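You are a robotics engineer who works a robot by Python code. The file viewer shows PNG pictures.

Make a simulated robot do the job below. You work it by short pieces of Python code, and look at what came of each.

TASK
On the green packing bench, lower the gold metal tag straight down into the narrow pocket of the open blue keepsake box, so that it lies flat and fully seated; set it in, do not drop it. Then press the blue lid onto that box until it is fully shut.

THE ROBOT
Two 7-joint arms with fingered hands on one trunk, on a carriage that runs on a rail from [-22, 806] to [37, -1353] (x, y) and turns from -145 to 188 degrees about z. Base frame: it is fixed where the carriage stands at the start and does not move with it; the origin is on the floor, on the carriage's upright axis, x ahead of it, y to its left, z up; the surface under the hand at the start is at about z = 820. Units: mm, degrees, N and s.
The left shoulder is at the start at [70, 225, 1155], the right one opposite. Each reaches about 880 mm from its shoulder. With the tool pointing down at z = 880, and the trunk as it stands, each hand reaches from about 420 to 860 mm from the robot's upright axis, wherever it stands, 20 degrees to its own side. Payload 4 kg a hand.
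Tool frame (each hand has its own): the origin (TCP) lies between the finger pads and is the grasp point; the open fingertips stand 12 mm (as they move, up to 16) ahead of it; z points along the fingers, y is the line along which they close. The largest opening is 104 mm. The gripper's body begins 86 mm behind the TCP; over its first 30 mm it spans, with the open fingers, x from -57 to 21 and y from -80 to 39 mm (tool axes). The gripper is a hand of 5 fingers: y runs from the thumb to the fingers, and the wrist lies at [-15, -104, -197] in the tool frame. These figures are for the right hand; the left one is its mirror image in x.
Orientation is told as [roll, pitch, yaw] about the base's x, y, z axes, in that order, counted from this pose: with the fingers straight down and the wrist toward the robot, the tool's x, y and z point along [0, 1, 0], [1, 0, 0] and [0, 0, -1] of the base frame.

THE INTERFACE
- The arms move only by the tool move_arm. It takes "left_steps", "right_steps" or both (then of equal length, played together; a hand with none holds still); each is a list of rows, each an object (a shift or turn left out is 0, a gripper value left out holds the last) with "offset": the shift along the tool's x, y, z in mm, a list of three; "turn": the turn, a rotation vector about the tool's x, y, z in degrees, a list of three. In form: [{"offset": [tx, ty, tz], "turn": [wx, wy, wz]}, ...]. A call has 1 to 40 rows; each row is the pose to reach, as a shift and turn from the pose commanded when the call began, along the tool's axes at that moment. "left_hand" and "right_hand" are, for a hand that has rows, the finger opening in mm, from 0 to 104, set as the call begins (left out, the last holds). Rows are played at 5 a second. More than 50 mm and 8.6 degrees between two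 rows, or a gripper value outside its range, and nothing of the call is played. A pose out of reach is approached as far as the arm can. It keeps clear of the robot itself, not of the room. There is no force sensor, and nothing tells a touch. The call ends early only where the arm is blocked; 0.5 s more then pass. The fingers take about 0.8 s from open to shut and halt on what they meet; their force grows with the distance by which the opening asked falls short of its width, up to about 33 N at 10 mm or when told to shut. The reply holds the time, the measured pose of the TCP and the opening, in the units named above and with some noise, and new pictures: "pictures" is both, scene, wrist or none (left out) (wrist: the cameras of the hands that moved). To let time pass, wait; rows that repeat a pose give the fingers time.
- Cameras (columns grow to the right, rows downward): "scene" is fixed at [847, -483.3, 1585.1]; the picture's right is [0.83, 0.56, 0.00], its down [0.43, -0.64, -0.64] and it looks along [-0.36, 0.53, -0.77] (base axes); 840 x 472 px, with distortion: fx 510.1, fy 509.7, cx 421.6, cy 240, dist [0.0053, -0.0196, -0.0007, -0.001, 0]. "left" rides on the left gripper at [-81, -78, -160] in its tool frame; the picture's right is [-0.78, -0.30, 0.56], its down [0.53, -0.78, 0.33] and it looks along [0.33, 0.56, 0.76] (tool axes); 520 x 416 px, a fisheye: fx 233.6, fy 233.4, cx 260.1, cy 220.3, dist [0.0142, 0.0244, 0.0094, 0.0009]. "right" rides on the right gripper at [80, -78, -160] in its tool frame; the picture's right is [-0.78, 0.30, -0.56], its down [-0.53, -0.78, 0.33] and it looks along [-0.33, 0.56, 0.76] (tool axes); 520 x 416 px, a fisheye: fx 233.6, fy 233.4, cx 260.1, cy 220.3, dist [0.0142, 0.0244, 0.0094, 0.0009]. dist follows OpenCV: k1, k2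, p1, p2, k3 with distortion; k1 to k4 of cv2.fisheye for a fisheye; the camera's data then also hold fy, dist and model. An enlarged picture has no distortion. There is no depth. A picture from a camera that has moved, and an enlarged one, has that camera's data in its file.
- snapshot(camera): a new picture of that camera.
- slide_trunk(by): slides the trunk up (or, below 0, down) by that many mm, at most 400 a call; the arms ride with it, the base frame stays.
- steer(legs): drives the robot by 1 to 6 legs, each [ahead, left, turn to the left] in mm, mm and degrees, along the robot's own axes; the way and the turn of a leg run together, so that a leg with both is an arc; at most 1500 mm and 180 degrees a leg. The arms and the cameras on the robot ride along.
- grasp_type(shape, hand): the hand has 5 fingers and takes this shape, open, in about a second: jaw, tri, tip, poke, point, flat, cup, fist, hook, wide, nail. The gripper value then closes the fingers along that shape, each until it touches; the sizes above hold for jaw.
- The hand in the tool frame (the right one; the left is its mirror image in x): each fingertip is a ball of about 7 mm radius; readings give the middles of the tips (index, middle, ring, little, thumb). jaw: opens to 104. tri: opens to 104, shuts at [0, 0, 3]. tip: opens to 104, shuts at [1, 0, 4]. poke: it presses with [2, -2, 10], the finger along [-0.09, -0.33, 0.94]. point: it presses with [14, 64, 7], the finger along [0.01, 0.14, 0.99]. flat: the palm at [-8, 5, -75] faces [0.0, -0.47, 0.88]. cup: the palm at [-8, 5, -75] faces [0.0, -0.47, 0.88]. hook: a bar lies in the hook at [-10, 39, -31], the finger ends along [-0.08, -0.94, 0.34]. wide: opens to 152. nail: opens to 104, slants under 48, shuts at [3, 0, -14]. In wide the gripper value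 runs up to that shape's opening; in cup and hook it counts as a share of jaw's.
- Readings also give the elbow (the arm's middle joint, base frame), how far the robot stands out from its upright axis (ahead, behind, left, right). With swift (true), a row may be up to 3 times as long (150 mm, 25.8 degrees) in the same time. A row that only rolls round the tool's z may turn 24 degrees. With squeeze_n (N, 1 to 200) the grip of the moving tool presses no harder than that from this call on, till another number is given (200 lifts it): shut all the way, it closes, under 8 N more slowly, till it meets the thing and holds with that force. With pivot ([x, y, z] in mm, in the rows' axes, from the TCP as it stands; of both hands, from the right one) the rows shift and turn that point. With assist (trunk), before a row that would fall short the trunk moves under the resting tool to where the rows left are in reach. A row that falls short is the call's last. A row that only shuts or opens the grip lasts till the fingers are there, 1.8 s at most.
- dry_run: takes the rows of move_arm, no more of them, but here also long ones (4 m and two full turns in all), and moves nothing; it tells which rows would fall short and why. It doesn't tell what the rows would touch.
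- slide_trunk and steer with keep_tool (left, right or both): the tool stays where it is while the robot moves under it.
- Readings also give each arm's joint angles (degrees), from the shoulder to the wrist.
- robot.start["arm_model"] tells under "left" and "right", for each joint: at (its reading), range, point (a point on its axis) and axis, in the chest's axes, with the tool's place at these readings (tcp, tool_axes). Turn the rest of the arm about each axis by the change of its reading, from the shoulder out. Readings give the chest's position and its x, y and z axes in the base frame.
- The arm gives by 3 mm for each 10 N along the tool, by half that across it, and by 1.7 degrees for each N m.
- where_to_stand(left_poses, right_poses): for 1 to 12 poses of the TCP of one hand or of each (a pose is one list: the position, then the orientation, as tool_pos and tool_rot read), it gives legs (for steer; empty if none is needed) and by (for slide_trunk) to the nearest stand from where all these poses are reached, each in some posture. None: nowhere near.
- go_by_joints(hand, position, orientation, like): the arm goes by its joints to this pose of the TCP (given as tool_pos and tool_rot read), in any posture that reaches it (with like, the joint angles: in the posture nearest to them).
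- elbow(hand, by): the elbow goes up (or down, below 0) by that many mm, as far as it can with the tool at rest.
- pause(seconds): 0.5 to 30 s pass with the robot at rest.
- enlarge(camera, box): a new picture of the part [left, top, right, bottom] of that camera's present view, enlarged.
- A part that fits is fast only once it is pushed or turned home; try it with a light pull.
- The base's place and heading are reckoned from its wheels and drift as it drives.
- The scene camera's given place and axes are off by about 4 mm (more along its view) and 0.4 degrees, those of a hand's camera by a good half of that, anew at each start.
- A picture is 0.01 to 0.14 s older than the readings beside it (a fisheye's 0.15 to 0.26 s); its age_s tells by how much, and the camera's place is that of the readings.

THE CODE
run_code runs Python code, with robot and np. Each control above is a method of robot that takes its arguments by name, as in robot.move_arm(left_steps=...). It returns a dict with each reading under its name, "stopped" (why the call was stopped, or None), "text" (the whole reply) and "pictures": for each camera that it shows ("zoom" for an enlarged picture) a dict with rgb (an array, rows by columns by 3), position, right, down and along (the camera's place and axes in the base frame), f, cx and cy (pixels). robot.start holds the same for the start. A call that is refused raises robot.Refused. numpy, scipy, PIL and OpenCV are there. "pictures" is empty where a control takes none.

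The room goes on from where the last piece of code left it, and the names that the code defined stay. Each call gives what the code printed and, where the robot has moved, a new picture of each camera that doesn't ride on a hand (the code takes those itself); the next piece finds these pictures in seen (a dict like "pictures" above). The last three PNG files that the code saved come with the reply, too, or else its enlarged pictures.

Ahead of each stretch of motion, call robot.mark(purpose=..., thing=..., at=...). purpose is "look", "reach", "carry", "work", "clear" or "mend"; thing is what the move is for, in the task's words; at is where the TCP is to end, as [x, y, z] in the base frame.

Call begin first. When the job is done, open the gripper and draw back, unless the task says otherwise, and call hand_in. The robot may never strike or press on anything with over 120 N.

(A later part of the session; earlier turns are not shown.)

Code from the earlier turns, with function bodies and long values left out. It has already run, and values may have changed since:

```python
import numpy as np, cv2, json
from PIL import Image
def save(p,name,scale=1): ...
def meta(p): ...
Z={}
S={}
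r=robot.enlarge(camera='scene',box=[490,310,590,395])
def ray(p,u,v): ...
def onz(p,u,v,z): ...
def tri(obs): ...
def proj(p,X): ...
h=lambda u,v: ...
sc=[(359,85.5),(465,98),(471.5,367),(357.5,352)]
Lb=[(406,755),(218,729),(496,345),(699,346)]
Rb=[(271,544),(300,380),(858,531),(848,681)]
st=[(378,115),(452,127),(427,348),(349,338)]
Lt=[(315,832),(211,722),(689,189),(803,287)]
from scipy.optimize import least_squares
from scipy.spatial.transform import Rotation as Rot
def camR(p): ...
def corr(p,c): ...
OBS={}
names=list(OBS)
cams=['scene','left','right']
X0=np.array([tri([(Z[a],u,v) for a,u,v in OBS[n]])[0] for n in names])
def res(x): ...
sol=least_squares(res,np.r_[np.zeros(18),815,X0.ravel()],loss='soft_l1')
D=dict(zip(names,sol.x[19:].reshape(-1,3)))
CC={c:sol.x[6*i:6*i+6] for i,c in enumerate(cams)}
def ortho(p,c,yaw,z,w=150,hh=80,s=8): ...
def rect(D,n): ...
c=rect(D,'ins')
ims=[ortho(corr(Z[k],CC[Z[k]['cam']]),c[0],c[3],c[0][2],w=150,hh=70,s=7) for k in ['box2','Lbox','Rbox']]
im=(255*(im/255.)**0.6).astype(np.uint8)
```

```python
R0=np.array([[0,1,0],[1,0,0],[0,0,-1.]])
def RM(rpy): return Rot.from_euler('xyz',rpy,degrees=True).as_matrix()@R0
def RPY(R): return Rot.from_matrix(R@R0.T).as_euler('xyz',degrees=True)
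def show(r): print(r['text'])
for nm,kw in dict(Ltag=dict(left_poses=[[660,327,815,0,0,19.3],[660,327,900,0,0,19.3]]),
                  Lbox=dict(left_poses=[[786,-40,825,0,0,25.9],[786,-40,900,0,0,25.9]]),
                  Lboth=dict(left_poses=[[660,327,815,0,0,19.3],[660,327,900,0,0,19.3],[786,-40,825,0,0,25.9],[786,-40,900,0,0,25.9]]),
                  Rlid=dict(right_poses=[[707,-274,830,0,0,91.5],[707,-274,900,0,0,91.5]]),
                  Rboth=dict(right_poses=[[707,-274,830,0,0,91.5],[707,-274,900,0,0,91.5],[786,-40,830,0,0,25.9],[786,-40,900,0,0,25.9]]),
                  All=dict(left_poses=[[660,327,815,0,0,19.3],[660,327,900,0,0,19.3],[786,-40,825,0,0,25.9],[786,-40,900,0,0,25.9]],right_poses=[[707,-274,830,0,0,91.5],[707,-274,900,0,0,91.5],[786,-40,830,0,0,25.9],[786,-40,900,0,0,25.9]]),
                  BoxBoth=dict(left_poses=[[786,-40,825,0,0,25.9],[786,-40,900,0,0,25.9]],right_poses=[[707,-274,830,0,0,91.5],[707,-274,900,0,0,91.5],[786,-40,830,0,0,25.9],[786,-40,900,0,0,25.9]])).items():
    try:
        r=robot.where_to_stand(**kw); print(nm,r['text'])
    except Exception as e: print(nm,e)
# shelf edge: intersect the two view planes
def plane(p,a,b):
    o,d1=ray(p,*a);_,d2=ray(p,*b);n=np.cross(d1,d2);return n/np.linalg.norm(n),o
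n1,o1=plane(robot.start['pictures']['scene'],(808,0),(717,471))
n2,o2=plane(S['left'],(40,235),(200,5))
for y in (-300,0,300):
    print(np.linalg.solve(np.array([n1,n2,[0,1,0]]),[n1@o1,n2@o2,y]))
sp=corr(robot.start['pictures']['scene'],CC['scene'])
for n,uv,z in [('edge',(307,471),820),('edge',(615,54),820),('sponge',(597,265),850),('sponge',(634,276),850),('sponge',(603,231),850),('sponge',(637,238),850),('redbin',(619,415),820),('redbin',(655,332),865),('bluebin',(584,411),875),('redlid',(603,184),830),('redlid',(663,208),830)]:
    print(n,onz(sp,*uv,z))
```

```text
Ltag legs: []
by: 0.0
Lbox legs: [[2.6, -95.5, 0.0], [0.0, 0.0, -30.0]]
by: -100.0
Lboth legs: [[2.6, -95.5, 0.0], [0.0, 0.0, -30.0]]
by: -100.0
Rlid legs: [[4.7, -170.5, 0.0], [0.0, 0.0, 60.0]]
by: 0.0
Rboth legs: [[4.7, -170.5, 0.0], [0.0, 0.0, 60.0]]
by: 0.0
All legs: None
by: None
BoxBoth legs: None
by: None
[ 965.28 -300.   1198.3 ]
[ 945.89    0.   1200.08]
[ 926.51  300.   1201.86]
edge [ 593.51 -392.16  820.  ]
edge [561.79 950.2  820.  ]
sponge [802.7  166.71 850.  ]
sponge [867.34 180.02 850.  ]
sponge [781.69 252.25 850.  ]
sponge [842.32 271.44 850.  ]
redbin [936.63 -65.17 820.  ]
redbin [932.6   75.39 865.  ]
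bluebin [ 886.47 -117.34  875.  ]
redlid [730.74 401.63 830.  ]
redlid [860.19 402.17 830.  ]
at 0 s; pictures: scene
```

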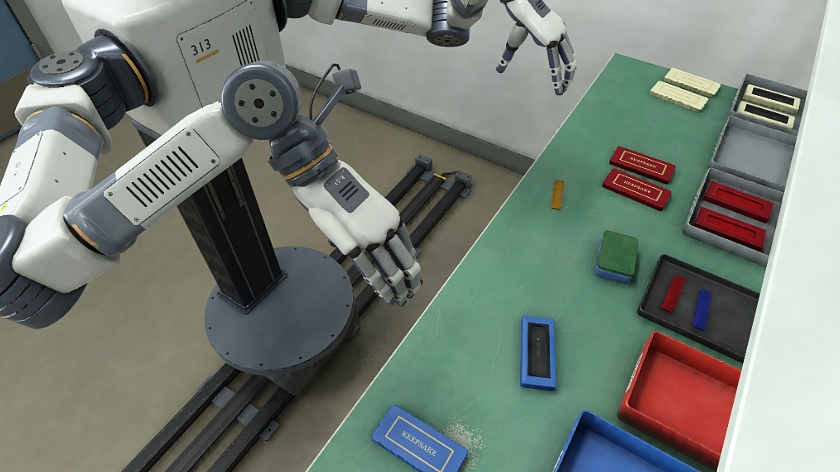

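```python
AM=robot.start['arm_model']
def FK(side,q):
    m=AM[side];R=np.eye(3);t=np.zeros(3);pts=[]
    for a,p,q0,qi in zip(m['axis'],m['point'],m['at'],q):
        a=np.array(a)/np.linalg.norm(a);p=np.array(p)
        pts.append(R@p+t)
        Ri=Rot.from_rotvec(a*np.radians(qi-q0)).as_matrix()
        t=t+R@(p-Ri@p);R=R@Ri
    return R@np.array(m['tcp'])+t,R@np.array(m['tool_axes']).T,np.array(pts)
def Rz(a): return Rot.from_euler('z',a,degrees=True).as_matrix()
def IK(side,pos,rpy,stand,q0=None,w=0.01):
    y,hd,zc=stand; c=np.array([-y*0.0273,y,zc]); Rc=Rz(hd)
    p=Rc.T@(np.array(pos)-c);R=Rc.T@RM(rpy)
    rg=np.array(AM[side]['range']);q0=np.array(AM[side]['at'] if q0 is None else q0)
    mid=rg.mean(1);hw=(rg[:,1]-rg[:,0])/2
    def f(q):
        a,b,_=FK(side,q)
        return np.r_[a-p,np.degrees(Rot.from_matrix(b@R.T).as_rotvec())*3,w*(q-q0),0.5*((q-mid)/hw)**5]
    s=least_squares(f,np.clip(q0,rg[:,0]+1,rg[:,1]-1),bounds=(rg[:,0],rg[:,1]))
    a,b,pts=FK(side,s.x)
    return s.x,np.linalg.norm(s.fun[:6]),(Rc@pts.T).T+c,(hw-abs(s.x-mid)).min()
T=dict(tag=([660,327,812],[0,0,19.3]),box=([786,-40,825],[0,0,25.9]),lid=([707,-274,832],[0,0,91.5]))
for stand in [(0,40,1155),(0,55,1155),(-60,45,1155),(-60,60,1155),(-120,45,1155),(-120,60,1155),(-120,45,1255),(-170,60,1155)]:
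    print(stand);q=None
    for n,(p,rp) in T.items():
        q,e,pts,m=IK('right',p,rp,stand,q); print('  ',n,q.round(0),round(e,1),'margin',round(m),'elbow',pts[3].round(0))
r=robot.where_to_stand(right_poses=[[660,327,812,0,0,19.3],[660,327,900,0,0,19.3],[707,-274,830,0,0,91.5],[707,-274,900,0,0,91.5],[786,-40,825,0,0,25.9],[786,-40,900,0,0,25.9]]);show(r)
```

```text
(0, 40, 1155)
   tag [  71.   26.  -82.   69. -141.   69. -107.] 0.0 margin 23 elbow [ 509.  -34. 1053.]
   box [  66.   76.  -83.   84. -115.   40. -146.] 0.0 margin 26 elbow [ 480. -314. 1116.]
   lid [ -51.  115.  -27.   58. -154.  -68. -131.] 0.0 margin 10 elbow [ 489. -290. 1227.]
(0, 55, 1155)
   tag [  65.   50.  -77.   86. -142.   72. -100.] 0.0 margin 22 elbow [ 549.  -38. 1059.]
   box [  58.   99.  -87.   91. -110.   29. -141.] 0.0 margin 31 elbow [ 487. -288. 1172.]
   lid [   6.  105.  -85.   57. -159.  -71. -134.] 0.0 margin 5 elbow [ 494. -268. 1223.]
(-60, 45, 1155)
   tag [  72.   23.  -82.   60. -140.   68. -107.] 0.0 margin 24 elbow [ 507.  -33. 1058.]
   box [  67.   77.  -85.   86. -120.   42. -137.] 0.0 margin 35 elbow [ 505. -336. 1119.]
   lid [ -34.  113.  -36.   68. -161.  -60. -127.] 0.0 margin 3 elbow [ 493. -336. 1247.]
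(-60, 60, 1155)
   tag [  66.   48.  -78.   79. -141.   72. -100.] 0.0 margin 23 elbow [ 550.  -38. 1061.]
   box [  59.  100.  -88.   92. -117.   31. -132.] 0.0 margin 40 elbow [ 509. -308. 1175.]
   lid [  12.  109.  -92.   66. -157.  -65. -134.] 0.0 margin 7 elbow [ 505. -294. 1247.]
(-120, 45, 1155)
   tag [  75.    9.  -84.   38. -136.   62. -113.] 0.0 margin 28 elbow [ 466.  -21. 1067.]
   box [  70.   69.  -86.   83. -123.   46. -132.] 0.0 margin 40 elbow [ 525. -355. 1109.]
   lid [ -38.  117.  -30.   75. -158.  -53. -125.] 0.0 margin 6 elbow [ 503. -372. 1260.]
(-120, 60, 1155)
   tag [  70.   37.  -79.   65. -140.   70. -103.] 0.0 margin 24 elbow [ 531.  -36. 1061.]
   box [  63.   93.  -87.   91. -122.   38. -126.] 0.0 margin 42 elbow [ 530. -338. 1154.]
   lid [   8.  112.  -81.   75. -160.  -56. -130.] 0.0 margin 4 elbow [ 507. -345. 1262.]
(-120, 45, 1255)
   tag [  68.   -6.  -86.    7. -133.   43. -120.] 3.9 margin 5 elbow [ 393.   29. 1128.]
   box [  62.   62.  -91.   73. -129.   34. -125.] 0.0 margin 35 elbow [ 528. -325. 1173.]
   lid [ -66.  108.   -1.   67. -164.  -47. -127.] 4.6 margin 0 elbow [ 513. -386. 1279.]
(-170, 60, 1155)
   tag [  73.   27.  -81.   49. -138.   66. -107.] 0.0 margin 26 elbow [ 502.  -31. 1066.]
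   box [  66.   86.  -87.   89. -124.   43. -123.] 0.0 margin 40 elbow [ 547. -357. 1138.]
   lid [   4.  113.  -72.   81. -162.  -50. -125.] 0.0 margin 2 elbow [ 512. -384. 1269.]
legs: [[2.1, -74.9, 0.0], [0.0, 0.0, 60.0]]
by: -100.0
at 0 s; pictures: scene
```

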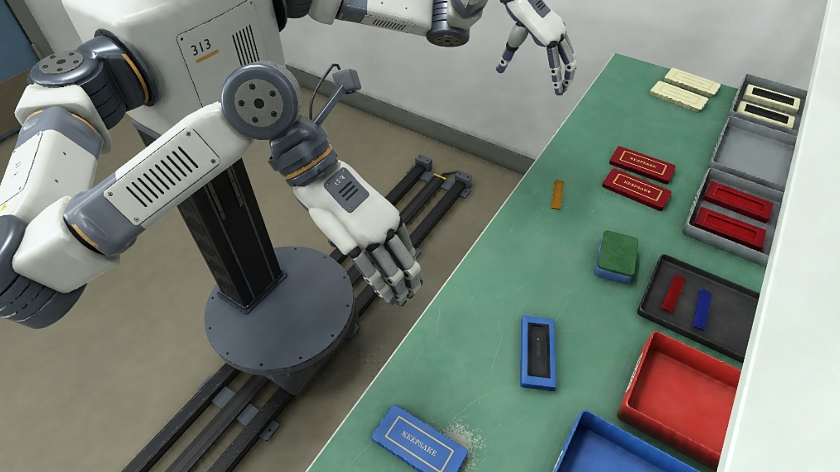

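```python
import time
def allIK(side,pos,rpy,stand,n=14,seed=0):
    rg=np.array(AM[side]['range']);rs=np.random.RandomState(seed);out=[]
    for i in range(n):
        q0=np.array(AM[side]['at'])+rs.randn(7)*[30,30,40,20,50,20,50]
        q,e,pts,m=IK(side,pos,rpy,stand,q0,w=0.002)
        if e<0.5 and not any(np.abs(q-o[0]).max()<15 for o in out): out.append((q,m,pts[3]))
    return sorted(out,key=lambda o:-o[1])
for stand in [(-75,60,1055),(-75,45,1055),(-120,45,1100),(-120,50,1155)]:
    print(stand)
    for n in ['tag','box','lid']:
        for q,m,el in allIK('right',*T[n],stand,n=8)[:4]: print('  ',n,q.round(0),'margin',round(m),'elbow',el.round(0))
```

```text
(-75, 60, 1055)
   tag [  93.   48. -102.   81. -124.   72.  -98.] margin 40 elbow [ 561.  -38. 1062.]
   box [  58.  104.  -71.   97. -107.   45. -141.] margin 31 elbow [ 497. -337. 1094.]
   box [  77.  103.  -86.   97. -110.   50. -143.] margin 29 elbow [ 495. -342. 1069.]
   box [ -31.   68.   46.   97. -123.   71. -155.] margin 17 elbow [ 486. -328.  949.]
   lid [140.  55.  97.  73.  64.  88.  30.] margin 27 elbow [ 541. -170. 1190.]
   lid [ -17.  124.  -84.   73. -136.  -77. -141.] margin 23 elbow [ 512. -230. 1218.]
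(-75, 45, 1055)
   tag [  92.   22. -104.   62. -118.   67. -104.] margin 43 elbow [ 516.  -33. 1064.]
   box [  86.   78.  -91.   90. -113.   54. -141.] margin 31 elbow [ 506. -354. 1048.]
   box [  66.   77.  -66.   90. -116.   59. -144.] margin 28 elbow [ 504. -354. 1024.]
   lid [ -33.  131.  -51.   74. -142.  -70. -132.] margin 16 elbow [ 488. -286. 1225.]
(-120, 45, 1100)
   tag [  87.   11. -104.   44. -117.   61. -108.] margin 34 elbow [ 482.  -24. 1076.]
   box [  83.   71.  -94.   86. -118.   50. -134.] margin 38 elbow [ 525. -362. 1083.]
   box [  66.   70.  -71.   86. -122.   56. -138.] margin 34 elbow [ 521. -364. 1051.]
   lid [ -38.  129.  -41.   78. -143.  -61. -132.] margin 18 elbow [ 501. -324. 1253.]
(-120, 50, 1155)
   tag [  83.   18. -106.   49. -122.   58. -102.] margin 41 elbow [ 498.  -19. 1107.]
   box [  73.   77.  -92.   86. -122.   43. -129.] margin 42 elbow [ 530. -351. 1126.]
   box [  51.   76.  -65.   86. -125.   48. -133.] margin 39 elbow [ 523. -356. 1099.]
   lid [ -39.  120.  -45.   76. -141.  -58. -137.] margin 23 elbow [ 522. -318. 1271.]
at 0 s; pictures: none, as the robot has not moved
```

```python
TL=dict(tag=([660,327,812],[0,0,19.3]),box=([786,-40,825],[0,0,25.9]),lid=([707,-274,832],[0,0,-88.5]))
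for stand in [(-95,-30,1055),(-95,-30,1155),(-150,-30,1100),(-200,-20,1100),(-250,-30,1100),(0,-40,1100)]:
    print(stand)
    for n in ['tag','box','lid']:
        for q,m,el in allIK('left',*TL[n],stand,n=6)[:2]: print('  ',n,q.round(0),'margin',round(m),'elbow',el.round(0))
r=robot.where_to_stand(left_poses=[[660,327,812,0,0,19.3],[660,327,900,0,0,19.3],[707,-274,830,0,0,-88.5],[707,-274,900,0,0,-88.5],[786,-40,825,0,0,25.9],[786,-40,900,0,0,25.9]]);show(r)
r=robot.where_to_stand(left_poses=[[707,-274,830,0,0,-88.5],[707,-274,900,0,0,-88.5],[786,-40,825,0,0,25.9],[786,-40,900,0,0,25.9]]);show(r)
```

```text
(-95, -30, 1055)
   tag [ 82. 110. -93. 100.  62. -53.  52.] margin 37 elbow [ 254.  396. 1068.]
   tag [ 62. 111. -80. 100.  65. -46.  56.] margin 36 elbow [ 262.  390. 1105.]
   box [ 81.  54. -81.  81.  48. -86.  84.] margin 29 elbow [ 493.  184. 1023.]
   box [ 49.   1.  23.  81. -37. -92.  22.] margin 23 elbow [417. -58. 848.]
   lid [ 71.  31. -53.  60.  85. -74. -39.] margin 41 elbow [505.  61. 967.]
   lid [ 63.  23. -31.  60.  67. -84. -42.] margin 31 elbow [489.  28. 926.]
(-95, -30, 1155)
   tag [ 48. 103. -85.  95.  51. -32.  74.] margin 44 elbow [ 306.  377. 1196.]
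   tag [-19.  44.  44.  95.  33. -73.  23.] margin 42 elbow [246. 310. 929.]
   box [ 64.  50. -71.  76.  37. -80.  85.] margin 35 elbow [ 483.  174. 1058.]
   box [ 54.  46. -53.  76.  28. -84.  78.] margin 31 elbow [ 471.  166. 1019.]
   lid [ 61.  28. -51.  55.  81. -67. -46.] margin 48 elbow [ 488.   52. 1019.]
   lid [ 53.  16. -18.  55.  54. -81. -52.] margin 34 elbow [456.   5. 971.]
(-150, -30, 1100)
   tag [-20.  49.  54.  91.  39. -77.  14.] margin 38 elbow [258. 271. 897.]
   tag [ 57. 110. -87.  91.  70. -33.  51.] margin 37 elbow [ 271.  333. 1153.]
   box [ 67.  59. -69.  83.  42. -82.  81.] margin 33 elbow [ 472.  167. 1032.]
   box [ 57.  56. -54.  83.  36. -86.  76.] margin 29 elbow [466. 160. 999.]
   lid [ 62.  38. -49.  66.  85. -72. -42.] margin 43 elbow [494.  53. 982.]
   lid [ 54.  29. -27.  66.  68. -83. -45.] margin 32 elbow [477.  19. 938.]
(-200, -20, 1100)
   tag [ 62.  96. -81.  82.  73. -39.  38.] margin 51 elbow [ 252.  312. 1110.]
   tag [ 45.  97. -67.  82.  75. -37.  39.] margin 50 elbow [ 256.  310. 1120.]
   box [ 70.  49. -70.  76.  41. -79.  74.] margin 36 elbow [ 444.  139. 1024.]
   box [ 61.  45. -54.  76.  33. -83.  68.] margin 32 elbow [437. 128. 987.]
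   lid [ 67.  28. -53.  58.  87. -74. -49.] margin 41 elbow [468.  26. 990.]
   lid [ 59.  21. -32.  58.  69. -84. -52.] margin 31 elbow [454.  -6. 951.]
(-250, -30, 1100)
   tag [-19.  53.  62.  73.  44. -72.  -2.] margin 43 elbow [276. 181. 918.]
   tag [ 63. 109. -94.  73.  97. -28.  17.] margin 38 elbow [ 273.  235. 1141.]
   box [ 53.  70. -55.  86.  43. -76.  72.] margin 39 elbow [ 434.  126. 1031.]
   box [ 44.   8.  40.  86. -30. -85.   5.] margin 30 elbow [ 419. -160.  868.]
   lid [ 55.  50. -43.  75.  90. -75. -47.] margin 40 elbow [474.  32. 980.]
   lid [ 48.  43. -26.  75.  79. -83. -48.] margin 32 elbow [466.   7. 942.]
(0, -40, 1100)
   tag [ 62.  11.  91. 110. -34. -83. -58.] margin 32 elbow [476.   3. 947.]
   tag [ 63. 116. -92. 110.  51. -45.  78.] margin 31 elbow [ 309.  444. 1160.]
   box [ 75.  56. -81.  80.  45. -86.  92.] margin 29 elbow [ 526.  205. 1050.]
   box [ 45.   3.  25.  80. -39. -90.  30.] margin 25 elbow [408. -16. 873.]
   lid [ 66.  32. -50.  55.  80. -68. -37.] margin 47 elbow [517.  77. 992.]
   lid [ 57.  20. -18.  55.  53. -82. -44.] margin 33 elbow [485.  32. 943.]
legs: [[1.4, -50.2, 0.0], [0.0, 0.0, -60.0]]
by: 0.0
legs: [[1.4, -50.2, 0.0], [0.0, 0.0, -60.0]]
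by: 0.0
at 0 s; pictures: scene
```

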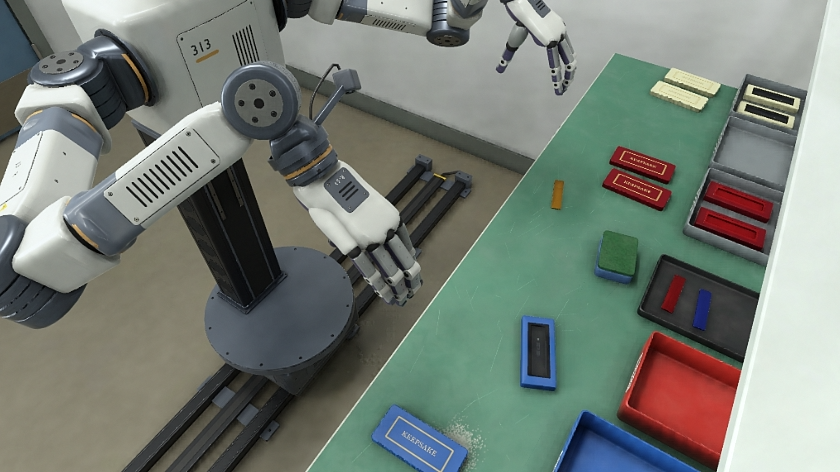

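```python
from scipy.interpolate import PchipInterpolator
from scipy.spatial.transform import Slerp
CMD=dict(p=np.array([561.2,299.4,1081.5]),R=RM([0,0,0]))
LOG=[]
def rows_to(poses):
    out=[]
    for p,R in poses:
        out.append(dict(offset=(CMD['R'].T@(np.array(p)-CMD['p'])).round(3).tolist(),turn=np.degrees(Rot.from_matrix(CMD['R'].T@R).as_rotvec()).round(3).tolist()))
    return out
def path(wps,vmax=38,wmax=6.5,nmin=2):
    # smooth path from the commanded pose through waypoints (x,y,z,roll,pitch,yaw)
    W=np.array([np.r_[CMD['p'],RPY(CMD['R'])]]+[np.array(w,float) for w in wps])
    d=np.maximum(np.linalg.norm(np.diff(W[:,:3],axis=0),axis=1)/vmax,np.linalg.norm(np.diff(W[:,3:],axis=0),axis=1)/wmax)+1e-6
    s=np.r_[0,np.cumsum(d)]; f=PchipInterpolator(s,W,axis=0)
    n=max(nmin,int(np.ceil(s[-1]*1.25)))
    while True:
        t=np.arange(1,n+1)/n; a=.25
        e=np.where(t<a,t*t/(2*a*(1-a)),np.where(t>1-a,1-(1-t)**2/(2*a*(1-a)),(t-a/2)/(1-a)))
        P=f(e*s[-1]); dd=np.diff(np.vstack([W[0],P]),axis=0)
        if np.linalg.norm(dd[:,:3],axis=1).max()<=min(49,vmax*1.2) and np.linalg.norm(dd[:,3:],axis=1).max()<8.4: break
        n+=1
    return [(w[:3],RM(w[3:])) for w in P]
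def brief(r):
    print('t',r['time_s'],'stopped',r['stopped'],'pos',r['left_tool_pos'],'rot',r['left_tool_rot'],'w',r['left_width'],'cmd',CMD['p'],RPY(CMD['R']))
    print(' tips',r['left_fingertips'],'\n q',r['left_joint angles'],'elbow',r['left_elbow'],'chest',r['chest position'])
def go(poses,**kw):
    r=robot.move_arm(left_steps=rows_to(poses),**kw)
    CMD['p'],CMD['R']=np.array(poses[-1][0],float),poses[-1][1]
    LOG.append(r); brief(r)
    if r['stopped']: print(r['text'])
    return r
def dry(poses):
    print(len(poses),robot.dry_run(left_steps=rows_to(poses))['text'])
P=path([[660,327,870,0,0,19.3]])
dry(P)
robot.mark(purpose='reach',thing='gold metal tag',at=[660,327,870])
r=robot.grasp_type(shape='nail',hand='left'); brief(r)
r=go(P,left_hand=30)
r=robot.snapshot(camera='left'); S['h1']=r['pictures']['left']; save(S['h1'],'left.png',2); print(meta(S['h1'])); print(r['text'])
```

```text
8 every row is in reach
left fingertips at the last pose, as now bent (base frame): [[717.0, 340.0, 866.0], [712.0, 357.0, 865.0], [707.0, 373.0, 869.0], [700.0, 386.0, 888.0], [604.0, 307.0, 867.0]]
t 0.9 stopped None pos [561.3, 299.5, 1081.5] rot [0.0, 0.0, 0.0] w 103.3 cmd [ 561.2  299.4 1081.5] [0. 0. 0.]
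 tips [[-1.5, 58.7, 2.6], [8.0, -3.1, -43.0], [25.5, -7.8, -50.5], [35.4, -9.7, -54.9], [0.7, -59.0, 1.8]] 
 q [59.5, 45.2, -23.1, 109.2, 52.2, -107.6, 31.2] elbow [291.0, 459.7, 1048.3] chest [-0.5, -0.0, 1155.5]
t 3.0 stopped None pos [660.7, 325.9, 870.2] rot [0.1, -0.1, 19.4] w 29.7 cmd [660. 327. 870.] [ 0.   0.  19.3]
 tips [[-1.9, 22.2, -13.0], [9.1, -4.3, -46.8], [24.9, -6.8, -54.9], [36.1, -8.3, -62.0], [-1.8, -22.8, -15.0]] 
 q [45.4, 38.8, -34.9, 88.4, 28.1, -81.7, 43.7] elbow [277.9, 427.8, 975.0] chest [1.3, 0.2, 1155.7]
{'position': array([ 613.7,  225.3, 1028.1]), 'right': array([-0.02, -0.83, -0.56]), 'down': array([-0.91,  0.25, -0.34]), 'along': array([ 0.42,  0.5 , -0.76]), 'f': 233.6, 'cx': 260.1, 'cy': 220.3, 'fy': 233.4, 'dist': array([0.01, 0.02, 0.01, 0.  ]), 'model': 'fisheye', 'age_s': 0.249, 'rgb': (416, 520, 3)}
taken
at 3 s; pictures: scene, left.png
```

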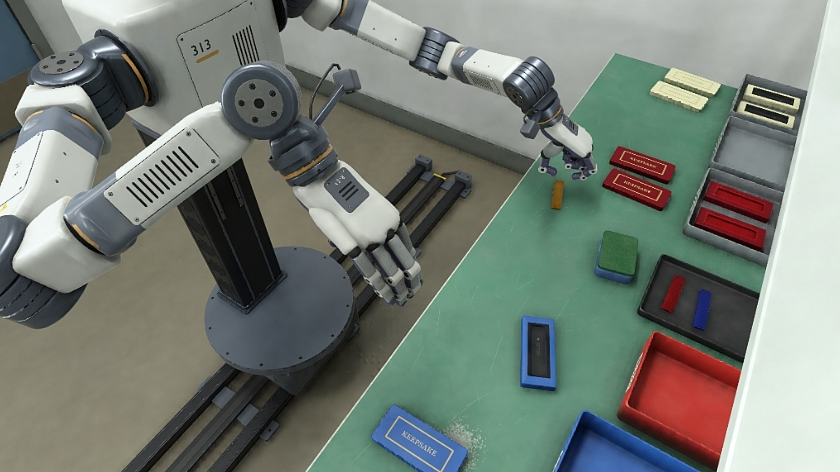

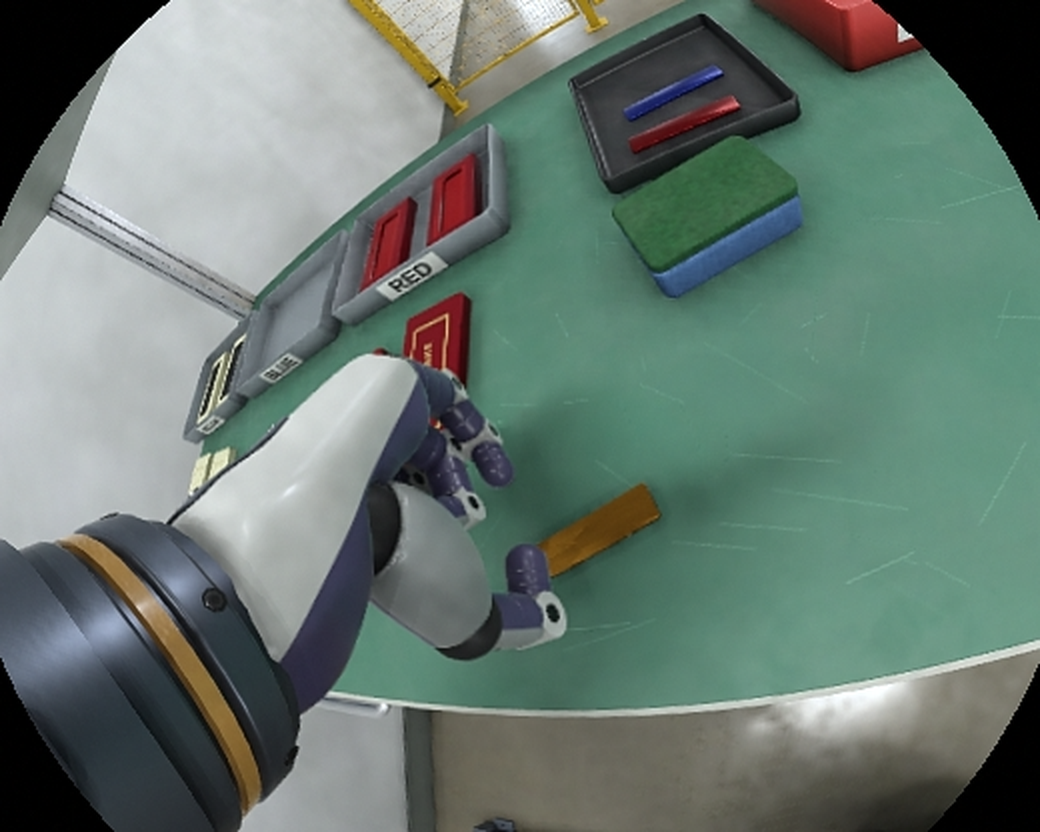

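```python
def zoom(n,c,b,scale=2):
    r=robot.enlarge(camera=c,box=b); Z[n]=r['pictures']['zoom']; Z[n]['cam']=c; save(Z[n],n+'.png',scale); return Z[n]
p=zoom('H1','left',[225,205,345,325]); print(meta(p))
p=zoom('sH1','scene',[510,135,620,225]); print(meta(p))
p=zoom('H1b','left',[300,190,480,330]); print(meta(p))
print(LOG[-1]['text'])
q=corr(Z['H1'],CC['left'])
print(proj(q,np.array([D['tag%d'%i] for i in range(4)]))*2+.5)
r=LOG[-1]; tp=np.array(r['left_tool_pos'])+np.array(r['left_fingertips'])@RM(r['left_tool_rot']).T
print(tp, proj(q,tp)*2+.5, proj(corr(Z['sH1'],CC['scene']),tp)*2+.5)
```

```text
{'position': array([ 613.7,  225.3, 1028.1]), 'right': array([-0.02, -0.83, -0.56]), 'down': array([-0.91,  0.25, -0.34]), 'along': array([ 0.42,  0.5 , -0.76]), 'f': 912.7, 'cx': 148.3, 'cy': 62.2, 'age_s': 0.249, 'rgb': (520, 520, 3), 'cam': 'left'}
{'position': array([ 847. , -483.3, 1585.1]), 'right': array([0.83, 0.56, 0.  ]), 'down': array([ 0.43, -0.64, -0.64]), 'along': array([-0.36,  0.53, -0.77]), 'f': 2687.2, 'cx': -335.9, 'cy': 553.3, 'age_s': 0.096, 'rgb': (475, 840, 3), 'cam': 'scene'}
{'position': array([ 613.7,  225.3, 1028.1]), 'right': array([-0.02, -0.83, -0.56]), 'down': array([-0.91,  0.25, -0.34]), 'along': array([ 0.42,  0.5 , -0.76]), 'f': 423.3, 'cx': -73.6, 'cy': 149.4, 'age_s': 0.249, 'rgb': (520, 520, 3), 'cam': 'left'}
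time_s: 3.0
left_tool_pos: [660.7, 325.9, 870.2]
left_tool_rot: [0.1, -0.1, 19.4]
left_width: 29.7
left_shape: nail
left_fingertips: [[-1.9, 22.2, -13.0], [9.1, -4.3, -46.8], [24.9, -6.8, -54.9], [36.1, -8.3, -62.0], [-1.8, -22.8, -15.0]]
left_joint angles: [45.4, 38.8, -34.9, 88.4, 28.1, -81.7, 43.7]
left_elbow: [277.9, 427.8, 975.0]
right_tool_pos: [591.4, -201.2, 1102.2]
right_tool_rot: [-0.1, 0.0, 0.0]
right_width: 103.5
right_shape: jaw
right_fingertips: [[6.4, 58.7, 4.2], [-10.3, 59.2, 3.7], [-27.7, 59.1, 0.1], [-43.2, 57.4, -18.2], [-0.2, -58.7, 2.0]]
right_joint angles: [88.4, 44.9, -62.3, 103.2, -115.9, 94.3, -129.3]
right_elbow: [324.2, -450.3, 1157.7]
left joints allow a turn about the tool's z of: [120.0, -110.0]
trunk travel left (down, up): [-650.0, 290.0]
robot x, y, heading: [-1.0, 1.5, -0.2]
stands out: [724.0, 228.0, 1029.0, 1577.0]
chest position: [1.3, 0.2, 1155.7]
chest axes: [[1.0, 0.0, -0.0001], [0.0, 1.0, 0.0001], [0.0001, -0.0001, 1.0]]
[[276.61 763.52]
 [232.68 621.7 ]
 [789.72 301.43]
 [867.48 444.31]]
[[682.26 331.45 883.24]
 [653.57 332.95 917.01]
 [645.96 347.01 925.13]
 [640.81 357.06 932.25]
 [639.78 316.6  885.16]] [[ 205.52  245.09]
 [ -40.59  448.16]
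 [-234.52  543.64]
 [-389.5   607.95]
 [ 324.14  636.87]] [[944.12 427.74]
 [847.   234.4 ]
 [848.76 146.92]
 [852.98  79.96]
 [711.05 380.54]]
at 3 s; pictures: H1.png, sH1.png, H1b.png
```

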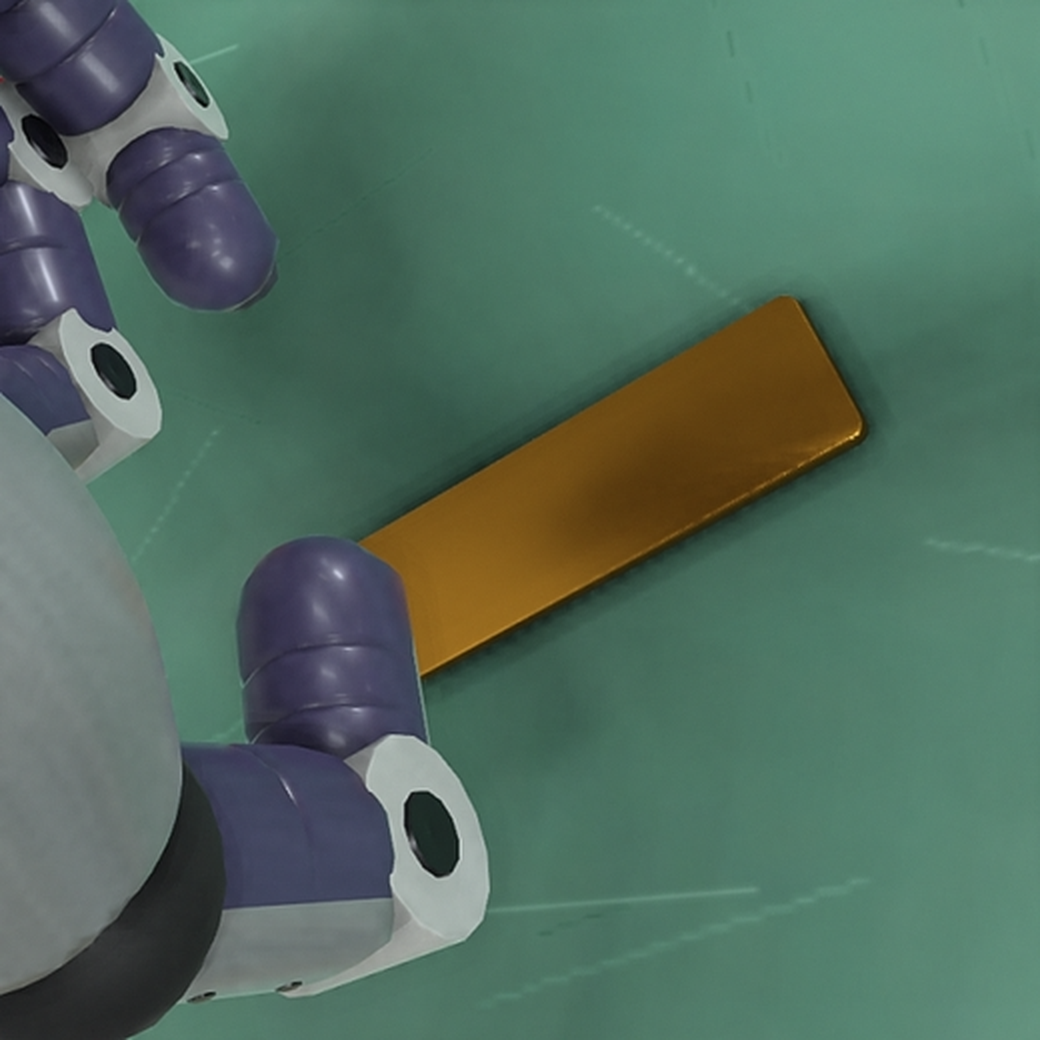

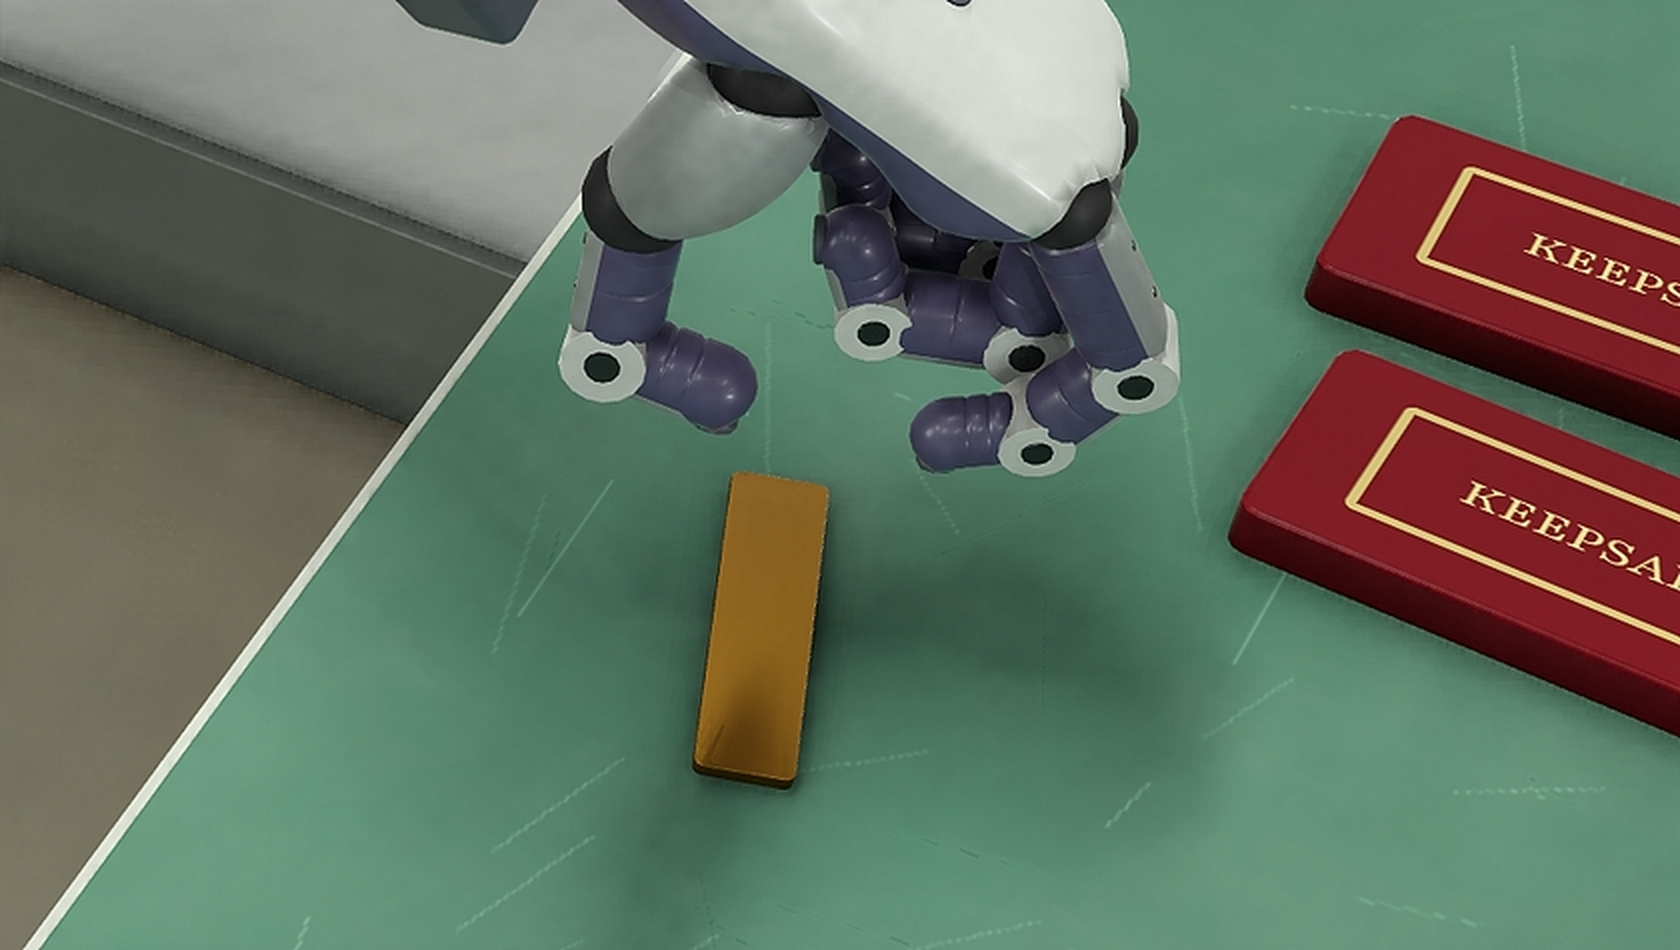

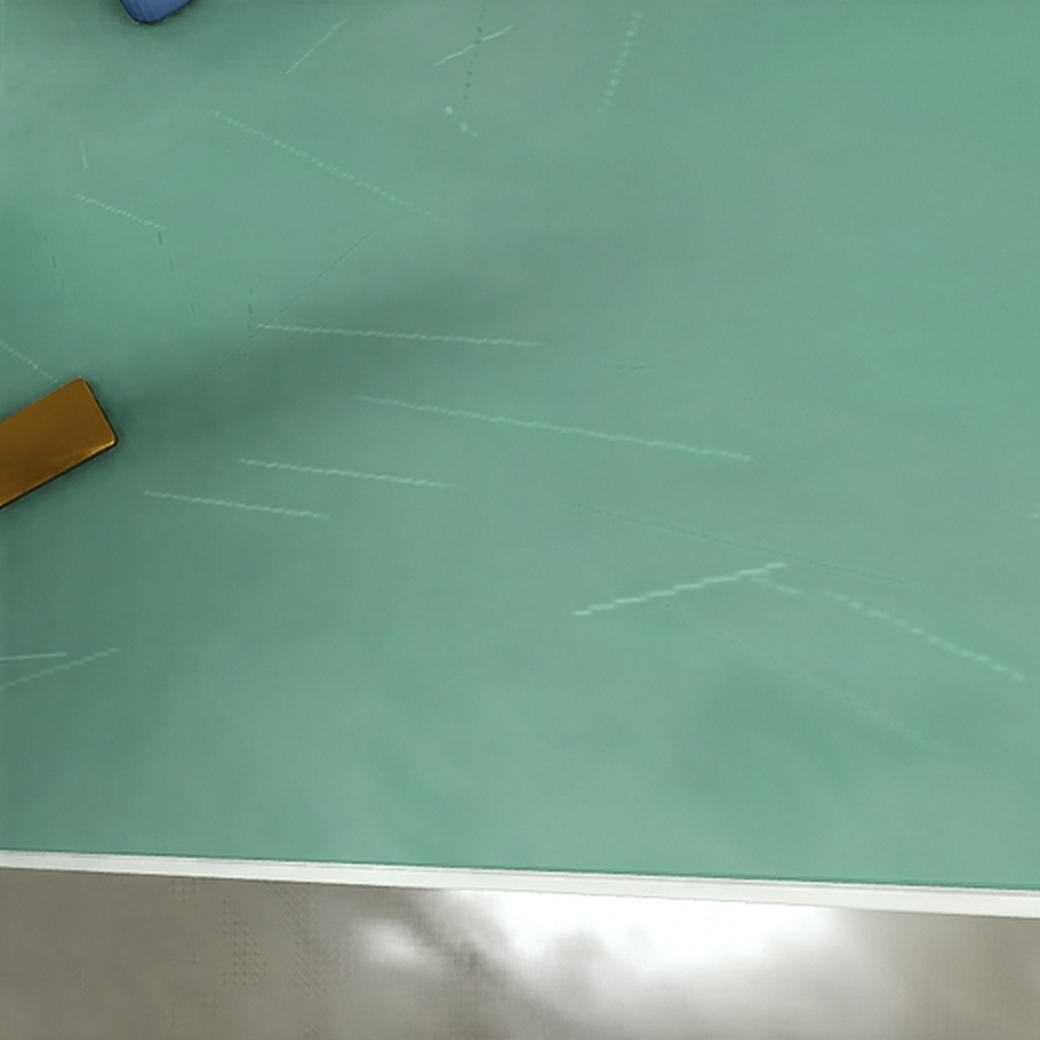

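```python
OBS['tag2'].append(('H1',*h(790,290.5)));OBS['tag3'].append(('H1',*h(866,434)))
OBS['t1'].append(('H1',*h(758,889)));OBS['t2'].append(('H1',*h(596,207)));OBS['t3'].append(('H1',*h(927,542)));OBS['t4'].append(('H1',*h(218,430)))
OBS['t1'].append(('H1b',*h(67,654)));OBS['t3'].append(('H1b',*h(146,492)))
OBS['ta']=[('sH1',*h(493,851)),('H1b',*h(328,517))]
OBS['tb']=[('sH1',*h(595,837)),('H1b',*h(240,460))]
OBS['tc']=[('sH1',*h(457,930)),('H1b',*h(448,486))]
OBS['td']=[('sH1',*h(1150,783)),('H1b',*h(78,195))]
OBS['te']=[('sH1',*h(1106,827)),('H1b',*h(163,228))]
OBS['fi']=[('sH1',*h(945,432)),('H1',*h(207,240))]
OBS['ft']=[('sH1',*h(718,385)),('H1',*h(322,617))]
names=list(OBS)
istab=lambda n:n[0]=='t' and not n.startswith('tag')
X0=np.array([tri([(Z[a],u,v) for a,u,v in OBS[n]])[0] for n in names])
def res(x):
    C={c:x[6*i:6*i+6] for i,c in enumerate(cams)}; zt=x[18]; P=x[25:].reshape(-1,3); r=[]
    Q={k:corr(Z[k],C[Z[k]['cam']]) for k in Z}
    for k in ('H1','H1b'): Q[k]=corr(Q[k],x[19:25])
    for n,X in zip(names,P):
        for a,u,v in OBS[n]: r+=list((proj(Q[a],X)[0]-[u,v])/(2.0 if istab(n) or n[0]=='f' else 1.0))
        if istab(n): r.append((X[2]-zt)/0.1)
    D=dict(zip(names,P))
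    for i in range(1,4): r+=[(D['ins%d'%i][2]-D['ins0'][2])/.1,(D['tag%d'%i][2]-D['tag0'][2])/.1]
    for i in range(1,3): r+=[(D['lid%d'%i][2]-D['lid0'][2])/.1]
    r+=list((D['fi']-tp[0])/1.2)+list((D['ft']-tp[4])/1.2)
    r+=[(rect(D,'tag')[1]-88)/.4]
    r+=list(x[19:25]/[.4,.4,.4,.08,.08,.08])
    r+=list(C['scene']/[3,3,5,.3,.3,.3])+list(C['left']/[1.6,1.6,2.5,.17,.17,.17])+list(C['right']/[1.6,1.6,2.5,.17,.17,.17])
    return np.array(r)
sol=least_squares(res,np.r_[np.array([CC[c] for c in cams]).ravel(),820,np.zeros(6),X0.ravel()],loss='soft_l1')
print(sol.cost,sol.x[:18].reshape(3,6),sol.x[18],sol.x[19:25])
D=dict(zip(names,sol.x[25:].reshape(-1,3))); CC={c:sol.x[6*i:6*i+6] for i,c in enumerate(cams)}
print(rect(D,'ins'));print(rect(D,'tag'));print(D['dot'],D['fi'],D['ft'],tp[[0,4]])
Rt=RM(LOG[-1]['left_tool_rot']);pt=np.array(LOG[-1]['left_tool_pos'])
print('tips in tool',(D['fi']-pt)@Rt,(D['ft']-pt)@Rt)
print('tag in tool',(rect(D,'tag')[0]-pt)@Rt)
p=zoom('sH1c','scene',[535,158,585,186])
```

```text
98.67736690956296 [[ 0.64 -1.05 -7.73  0.23  0.19  0.05]
 [ 0.3   0.57 -4.73  0.22  0.05  0.02]
 [ 0.39  0.03  1.8   0.02  0.05  0.01]] 820.727962508766 [-0.14  0.41 -0.1  -0.05 -0.03  0.03]
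(array([786.57, -41.15, 835.73]), np.float64(98.77018135222333), np.float64(35.81103051452782), np.float64(115.8474063372679), np.float64(25.687586003849333))
(array([660.25, 326.8 , 823.1 ]), np.float64(87.75667730636542), np.float64(20.001182007500432), np.float64(109.13056158886141), np.float64(19.51567872413017))
[777.44 -21.82 831.26] [682.38 332.08 883.  ] [640.57 317.38 885.06] [[682.26 331.45 883.24]
 [639.78 316.6  885.16]]
tips in tool [ -1.35  22.52 -12.76] [ -1.32 -21.79 -14.9 ]
tag in tool [ 0.92 -0.2  47.1 ]
at 3 s; pictures: sH1c.png
```

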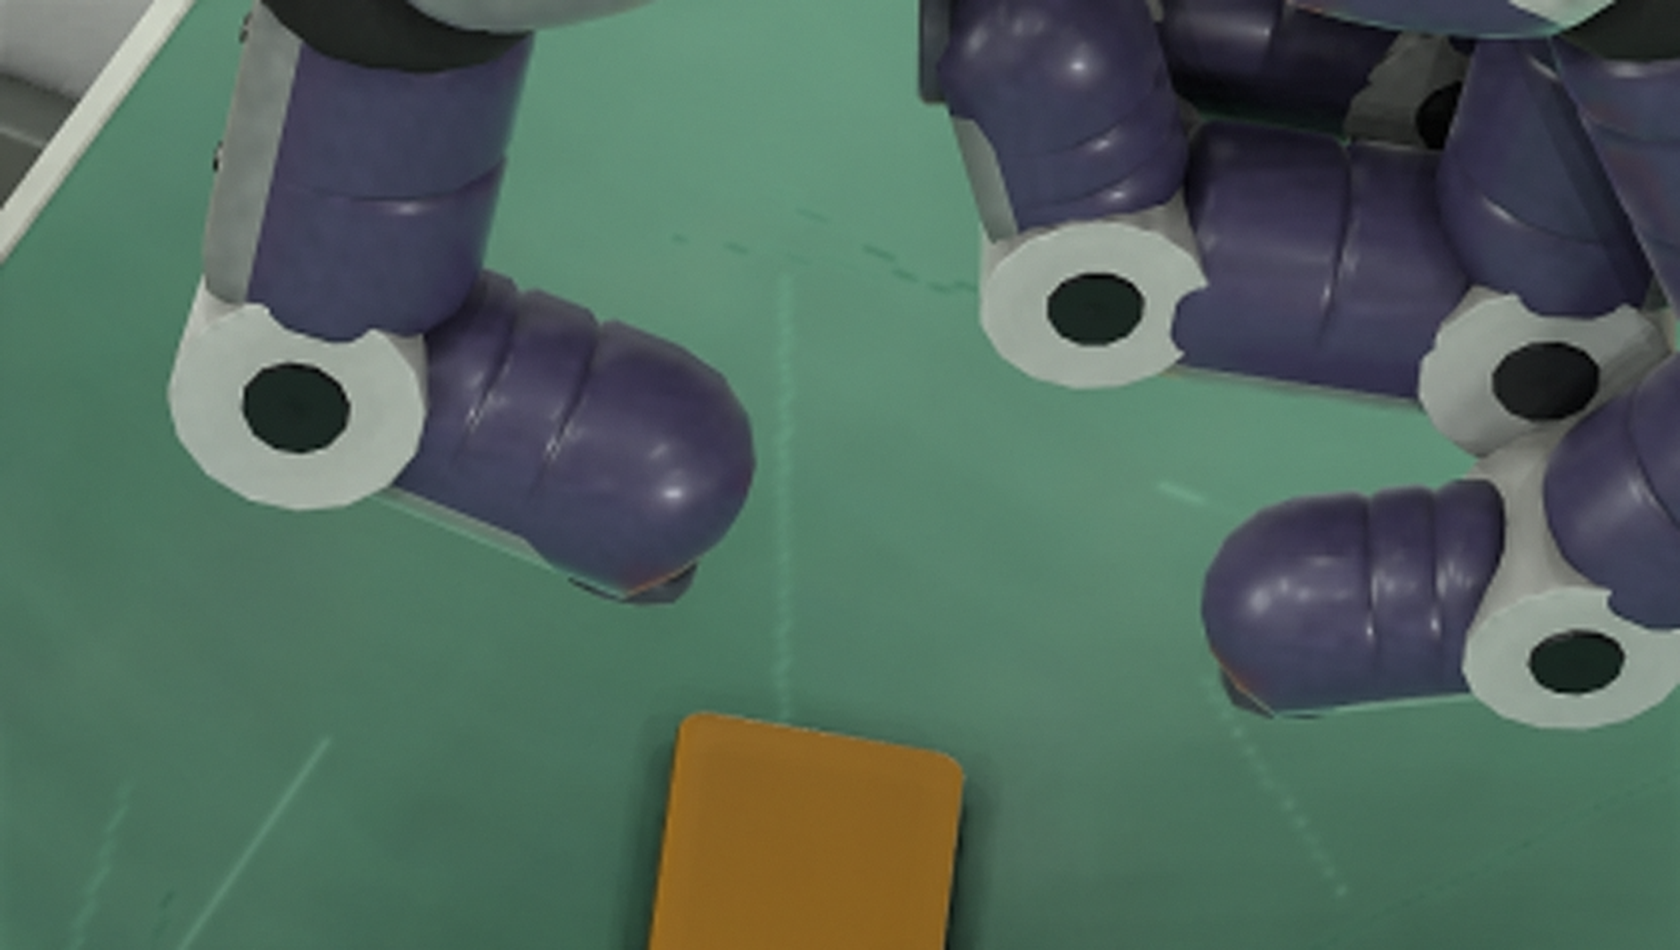

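```python
def resid():
    Q={k:corr(Z[k],CC[Z[k]['cam']]) for k in Z}
    for k in ('H1','H1b'): Q[k]=corr(Q[k],sol.x[19:25])
    for n in names: print(n,D[n],[(a,(proj(Q[a],D[n])[0]-[u,v]).round(1).tolist()) for a,u,v in OBS[n]])
resid()
```

```text
ins0 [748.84  -4.51 835.73] [('box', [-0.4, 0.1]), ('Lbox', [-0.8, -0.5]), ('Rbox', [-0.2, 0.4])]
ins1 [781.23  11.1  835.74] [('box', [-0.4, 0.3]), ('Lbox', [0.1, 0.7]), ('Rbox', [0.2, -0.8])]
ins2 [824.18 -77.87 835.73] [('box', [0.1, -0.3]), ('Lbox', [0.0, 0.1]), ('Rbox', [0.4, 0.1])]
ins3 [792.02 -93.31 835.72] [('box', [0.7, -0.1]), ('Lbox', [0.5, -0.1]), ('Rbox', [-0.3, 0.2])]
dot [777.44 -21.82 831.26] [('box', [0.2, -0.0]), ('Lbox', [0.3, 0.2]), ('Rbox', [0.0, -0.1])]
tag0 [636.41 364.83 823.11] [('tag', [0.6, 0.2]), ('Ltag', [0.2, 0.6])]
tag1 [655.33 371.69 823.11] [('tag', [-0.0, 0.1]), ('Ltag', [-0.2, 0.1])]
tag2 [684.02 288.6  823.12] [('tag', [-0.9, 0.7]), ('Ltag', [-1.3, -0.4]), ('H1', [0.1, 0.3])]
tag3 [665.24 282.1  823.09] [('tag', [1.1, -3.0]), ('Ltag', [0.8, 0.0]), ('H1', [0.4, -0.2])]
t0 [616.14 351.26 820.72] [('tag', [-0.6, -0.5]), ('Ltag', [-0.2, -0.6])]
t1 [617.41 302.81 820.73] [('tag', [-0.1, 0.9]), ('Ltag', [0.4, -1.5]), ('H1', [-1.3, 1.1]), ('H1b', [-0.6, 0.3])]
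t2 [702.   313.87 820.73] [('tag', [-0.3, 0.0]), ('Ltag', [-0.0, -0.3]), ('H1', [-0.3, 0.1])]
t3 [652.55 278.15 820.72] [('tag', [0.0, -0.0]), ('Ltag', [0.7, -1.2]), ('H1', [-0.7, 0.4]), ('H1b', [-0.6, 0.6])]
t4 [682.54 376.31 820.72] [('tag', [-0.3, -1.4]), ('Ltag', [0.7, -0.2]), ('H1', [-0.4, -0.9])]
t5 [722.52 -44.53 820.73] [('box', [-0.6, 0.7]), ('Lbox', [-0.6, 0.4]), ('Rbox', [-0.0, 0.1])]
t6 [ 737.23 -112.71  820.73] [('box', [0.5, -0.6]), ('Rbox', [0.6, 0.6])]
t7 [725.01  -1.44 820.73] [('box', [0.2, 0.1]), ('Lbox', [-0.6, 0.1]), ('Rbox', [0.1, 1.1])]
t8 [813.68  70.48 820.73] [('box', [0.0, 0.5]), ('Rbox', [-0.3, 0.0])]
lid0 [ 660.01 -259.68  832.53] [('lid', [0.1, 0.1]), ('Rlid', [-0.2, 0.2])]
lid1 [ 660.84 -294.25  832.53] [('lid', [-0.4, -0.0]), ('Rlid', [-0.1, -0.6])]
lid2 [ 753.55 -257.32  832.53] [('lid', [0.1, -0.1]), ('Rlid', [0.2, 0.1])]
ta [642.04 240.53 820.73] [('sH1', [0.7, 0.2]), ('H1b', [0.2, 0.7])]
tb [656.91 255.29 820.73] [('sH1', [0.5, -0.2]), ('H1b', [0.4, 0.3])]
tc [645.46 217.74 820.73] [('sH1', [1.0, 0.1]), ('H1b', [0.4, 0.8])]
td [748.58 312.85 820.74] [('sH1', [-0.4, 32.6]), ('H1b', [-48.5, 1.2])]
te [739.   312.83 820.73] [('sH1', [-1.6, 0.8]), ('H1b', [-89.6, -1.8])]
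fi [682.38 332.08 883.  ] [('sH1', [-0.4, -1.3]), ('H1', [0.7, -0.4])]
ft [640.57 317.38 885.06] [('sH1', [-1.3, -1.0]), ('H1', [0.4, -0.3])]
at 3 s; pictures: none, as the robot has not moved
```

```python
del OBS['td'],OBS['te']; names=list(OBS); X0=np.array([D[n] for n in names])
sol=least_squares(res,np.r_[np.array([CC[c] for c in cams]).ravel(),820,np.zeros(6),X0.ravel()],loss='soft_l1')
print(sol.cost,sol.x[:18].reshape(3,6),sol.x[18],sol.x[19:25])
D=dict(zip(names,sol.x[25:].reshape(-1,3))); CC={c:sol.x[6*i:6*i+6] for i,c in enumerate(cams)}
print(rect(D,'ins'));print(rect(D,'tag'))
ti,tt=(D['fi']-pt)@Rt,(D['ft']-pt)@Rt; tg=(rect(D,'tag')[0]-pt)@Rt
print(ti,tt,tg)
goal=rect(D,'tag')[0]-RM([0,0,19.2])@np.array([-1.7,0.2,0]); print(goal)
g=goal[:2]+[-0.3,0.5]
robot.mark(purpose='reach',thing='gold metal tag',at=[g[0],g[1],814])
r=go(path([[g[0],g[1],819,0,0,19.2]],vmax=18))
p=zoom('H2','left',[215,205,345,335]); p=zoom('sH2','scene',[528,172,588,214])
```

```text
15.116022717259991 [[ 0.02 -1.35 -7.43  0.2   0.24 -0.01]
 [ 0.26  0.57 -4.34  0.21  0.06  0.02]
 [ 0.3  -0.06  1.91  0.04  0.04 -0.  ]] 820.5191311135903 [-0.11  0.42 -0.09 -0.05 -0.02  0.05]
(array([786.69, -40.87, 835.53]), np.float64(98.7721971068497), np.float64(35.813352507758346), np.float64(115.86636715111642), np.float64(25.714929265812252))
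(array([660.29, 326.91, 823.02]), np.float64(87.74065992674511), np.float64(19.98951843719177), np.float64(109.12669917879673), np.float64(19.530993833357474))
[ -1.37  22.49 -12.74] [ -1.37 -21.77 -14.91] [ 1.01 -0.14 47.18]
[659.54 328.45 823.02]
t 4.2 stopped None pos [658.2, 330.9, 817.3] rot [0.1, -0.1, 19.4] w 29.8 cmd [659.24 328.95 819.  ] [ 0.   0.  19.2]
 tips [[-1.9, 22.2, -13.0], [9.1, -4.3, -46.8], [24.9, -6.8, -54.9], [37.0, -8.2, -61.6], [-1.8, -22.8, -15.0]] 
 q [40.9, 38.3, -35.5, 85.6, 25.5, -75.4, 44.4] elbow [261.2, 425.1, 957.4] chest [1.3, 0.4, 1155.7]
at 4 s; pictures: scene, H2.png, sH2.png
```

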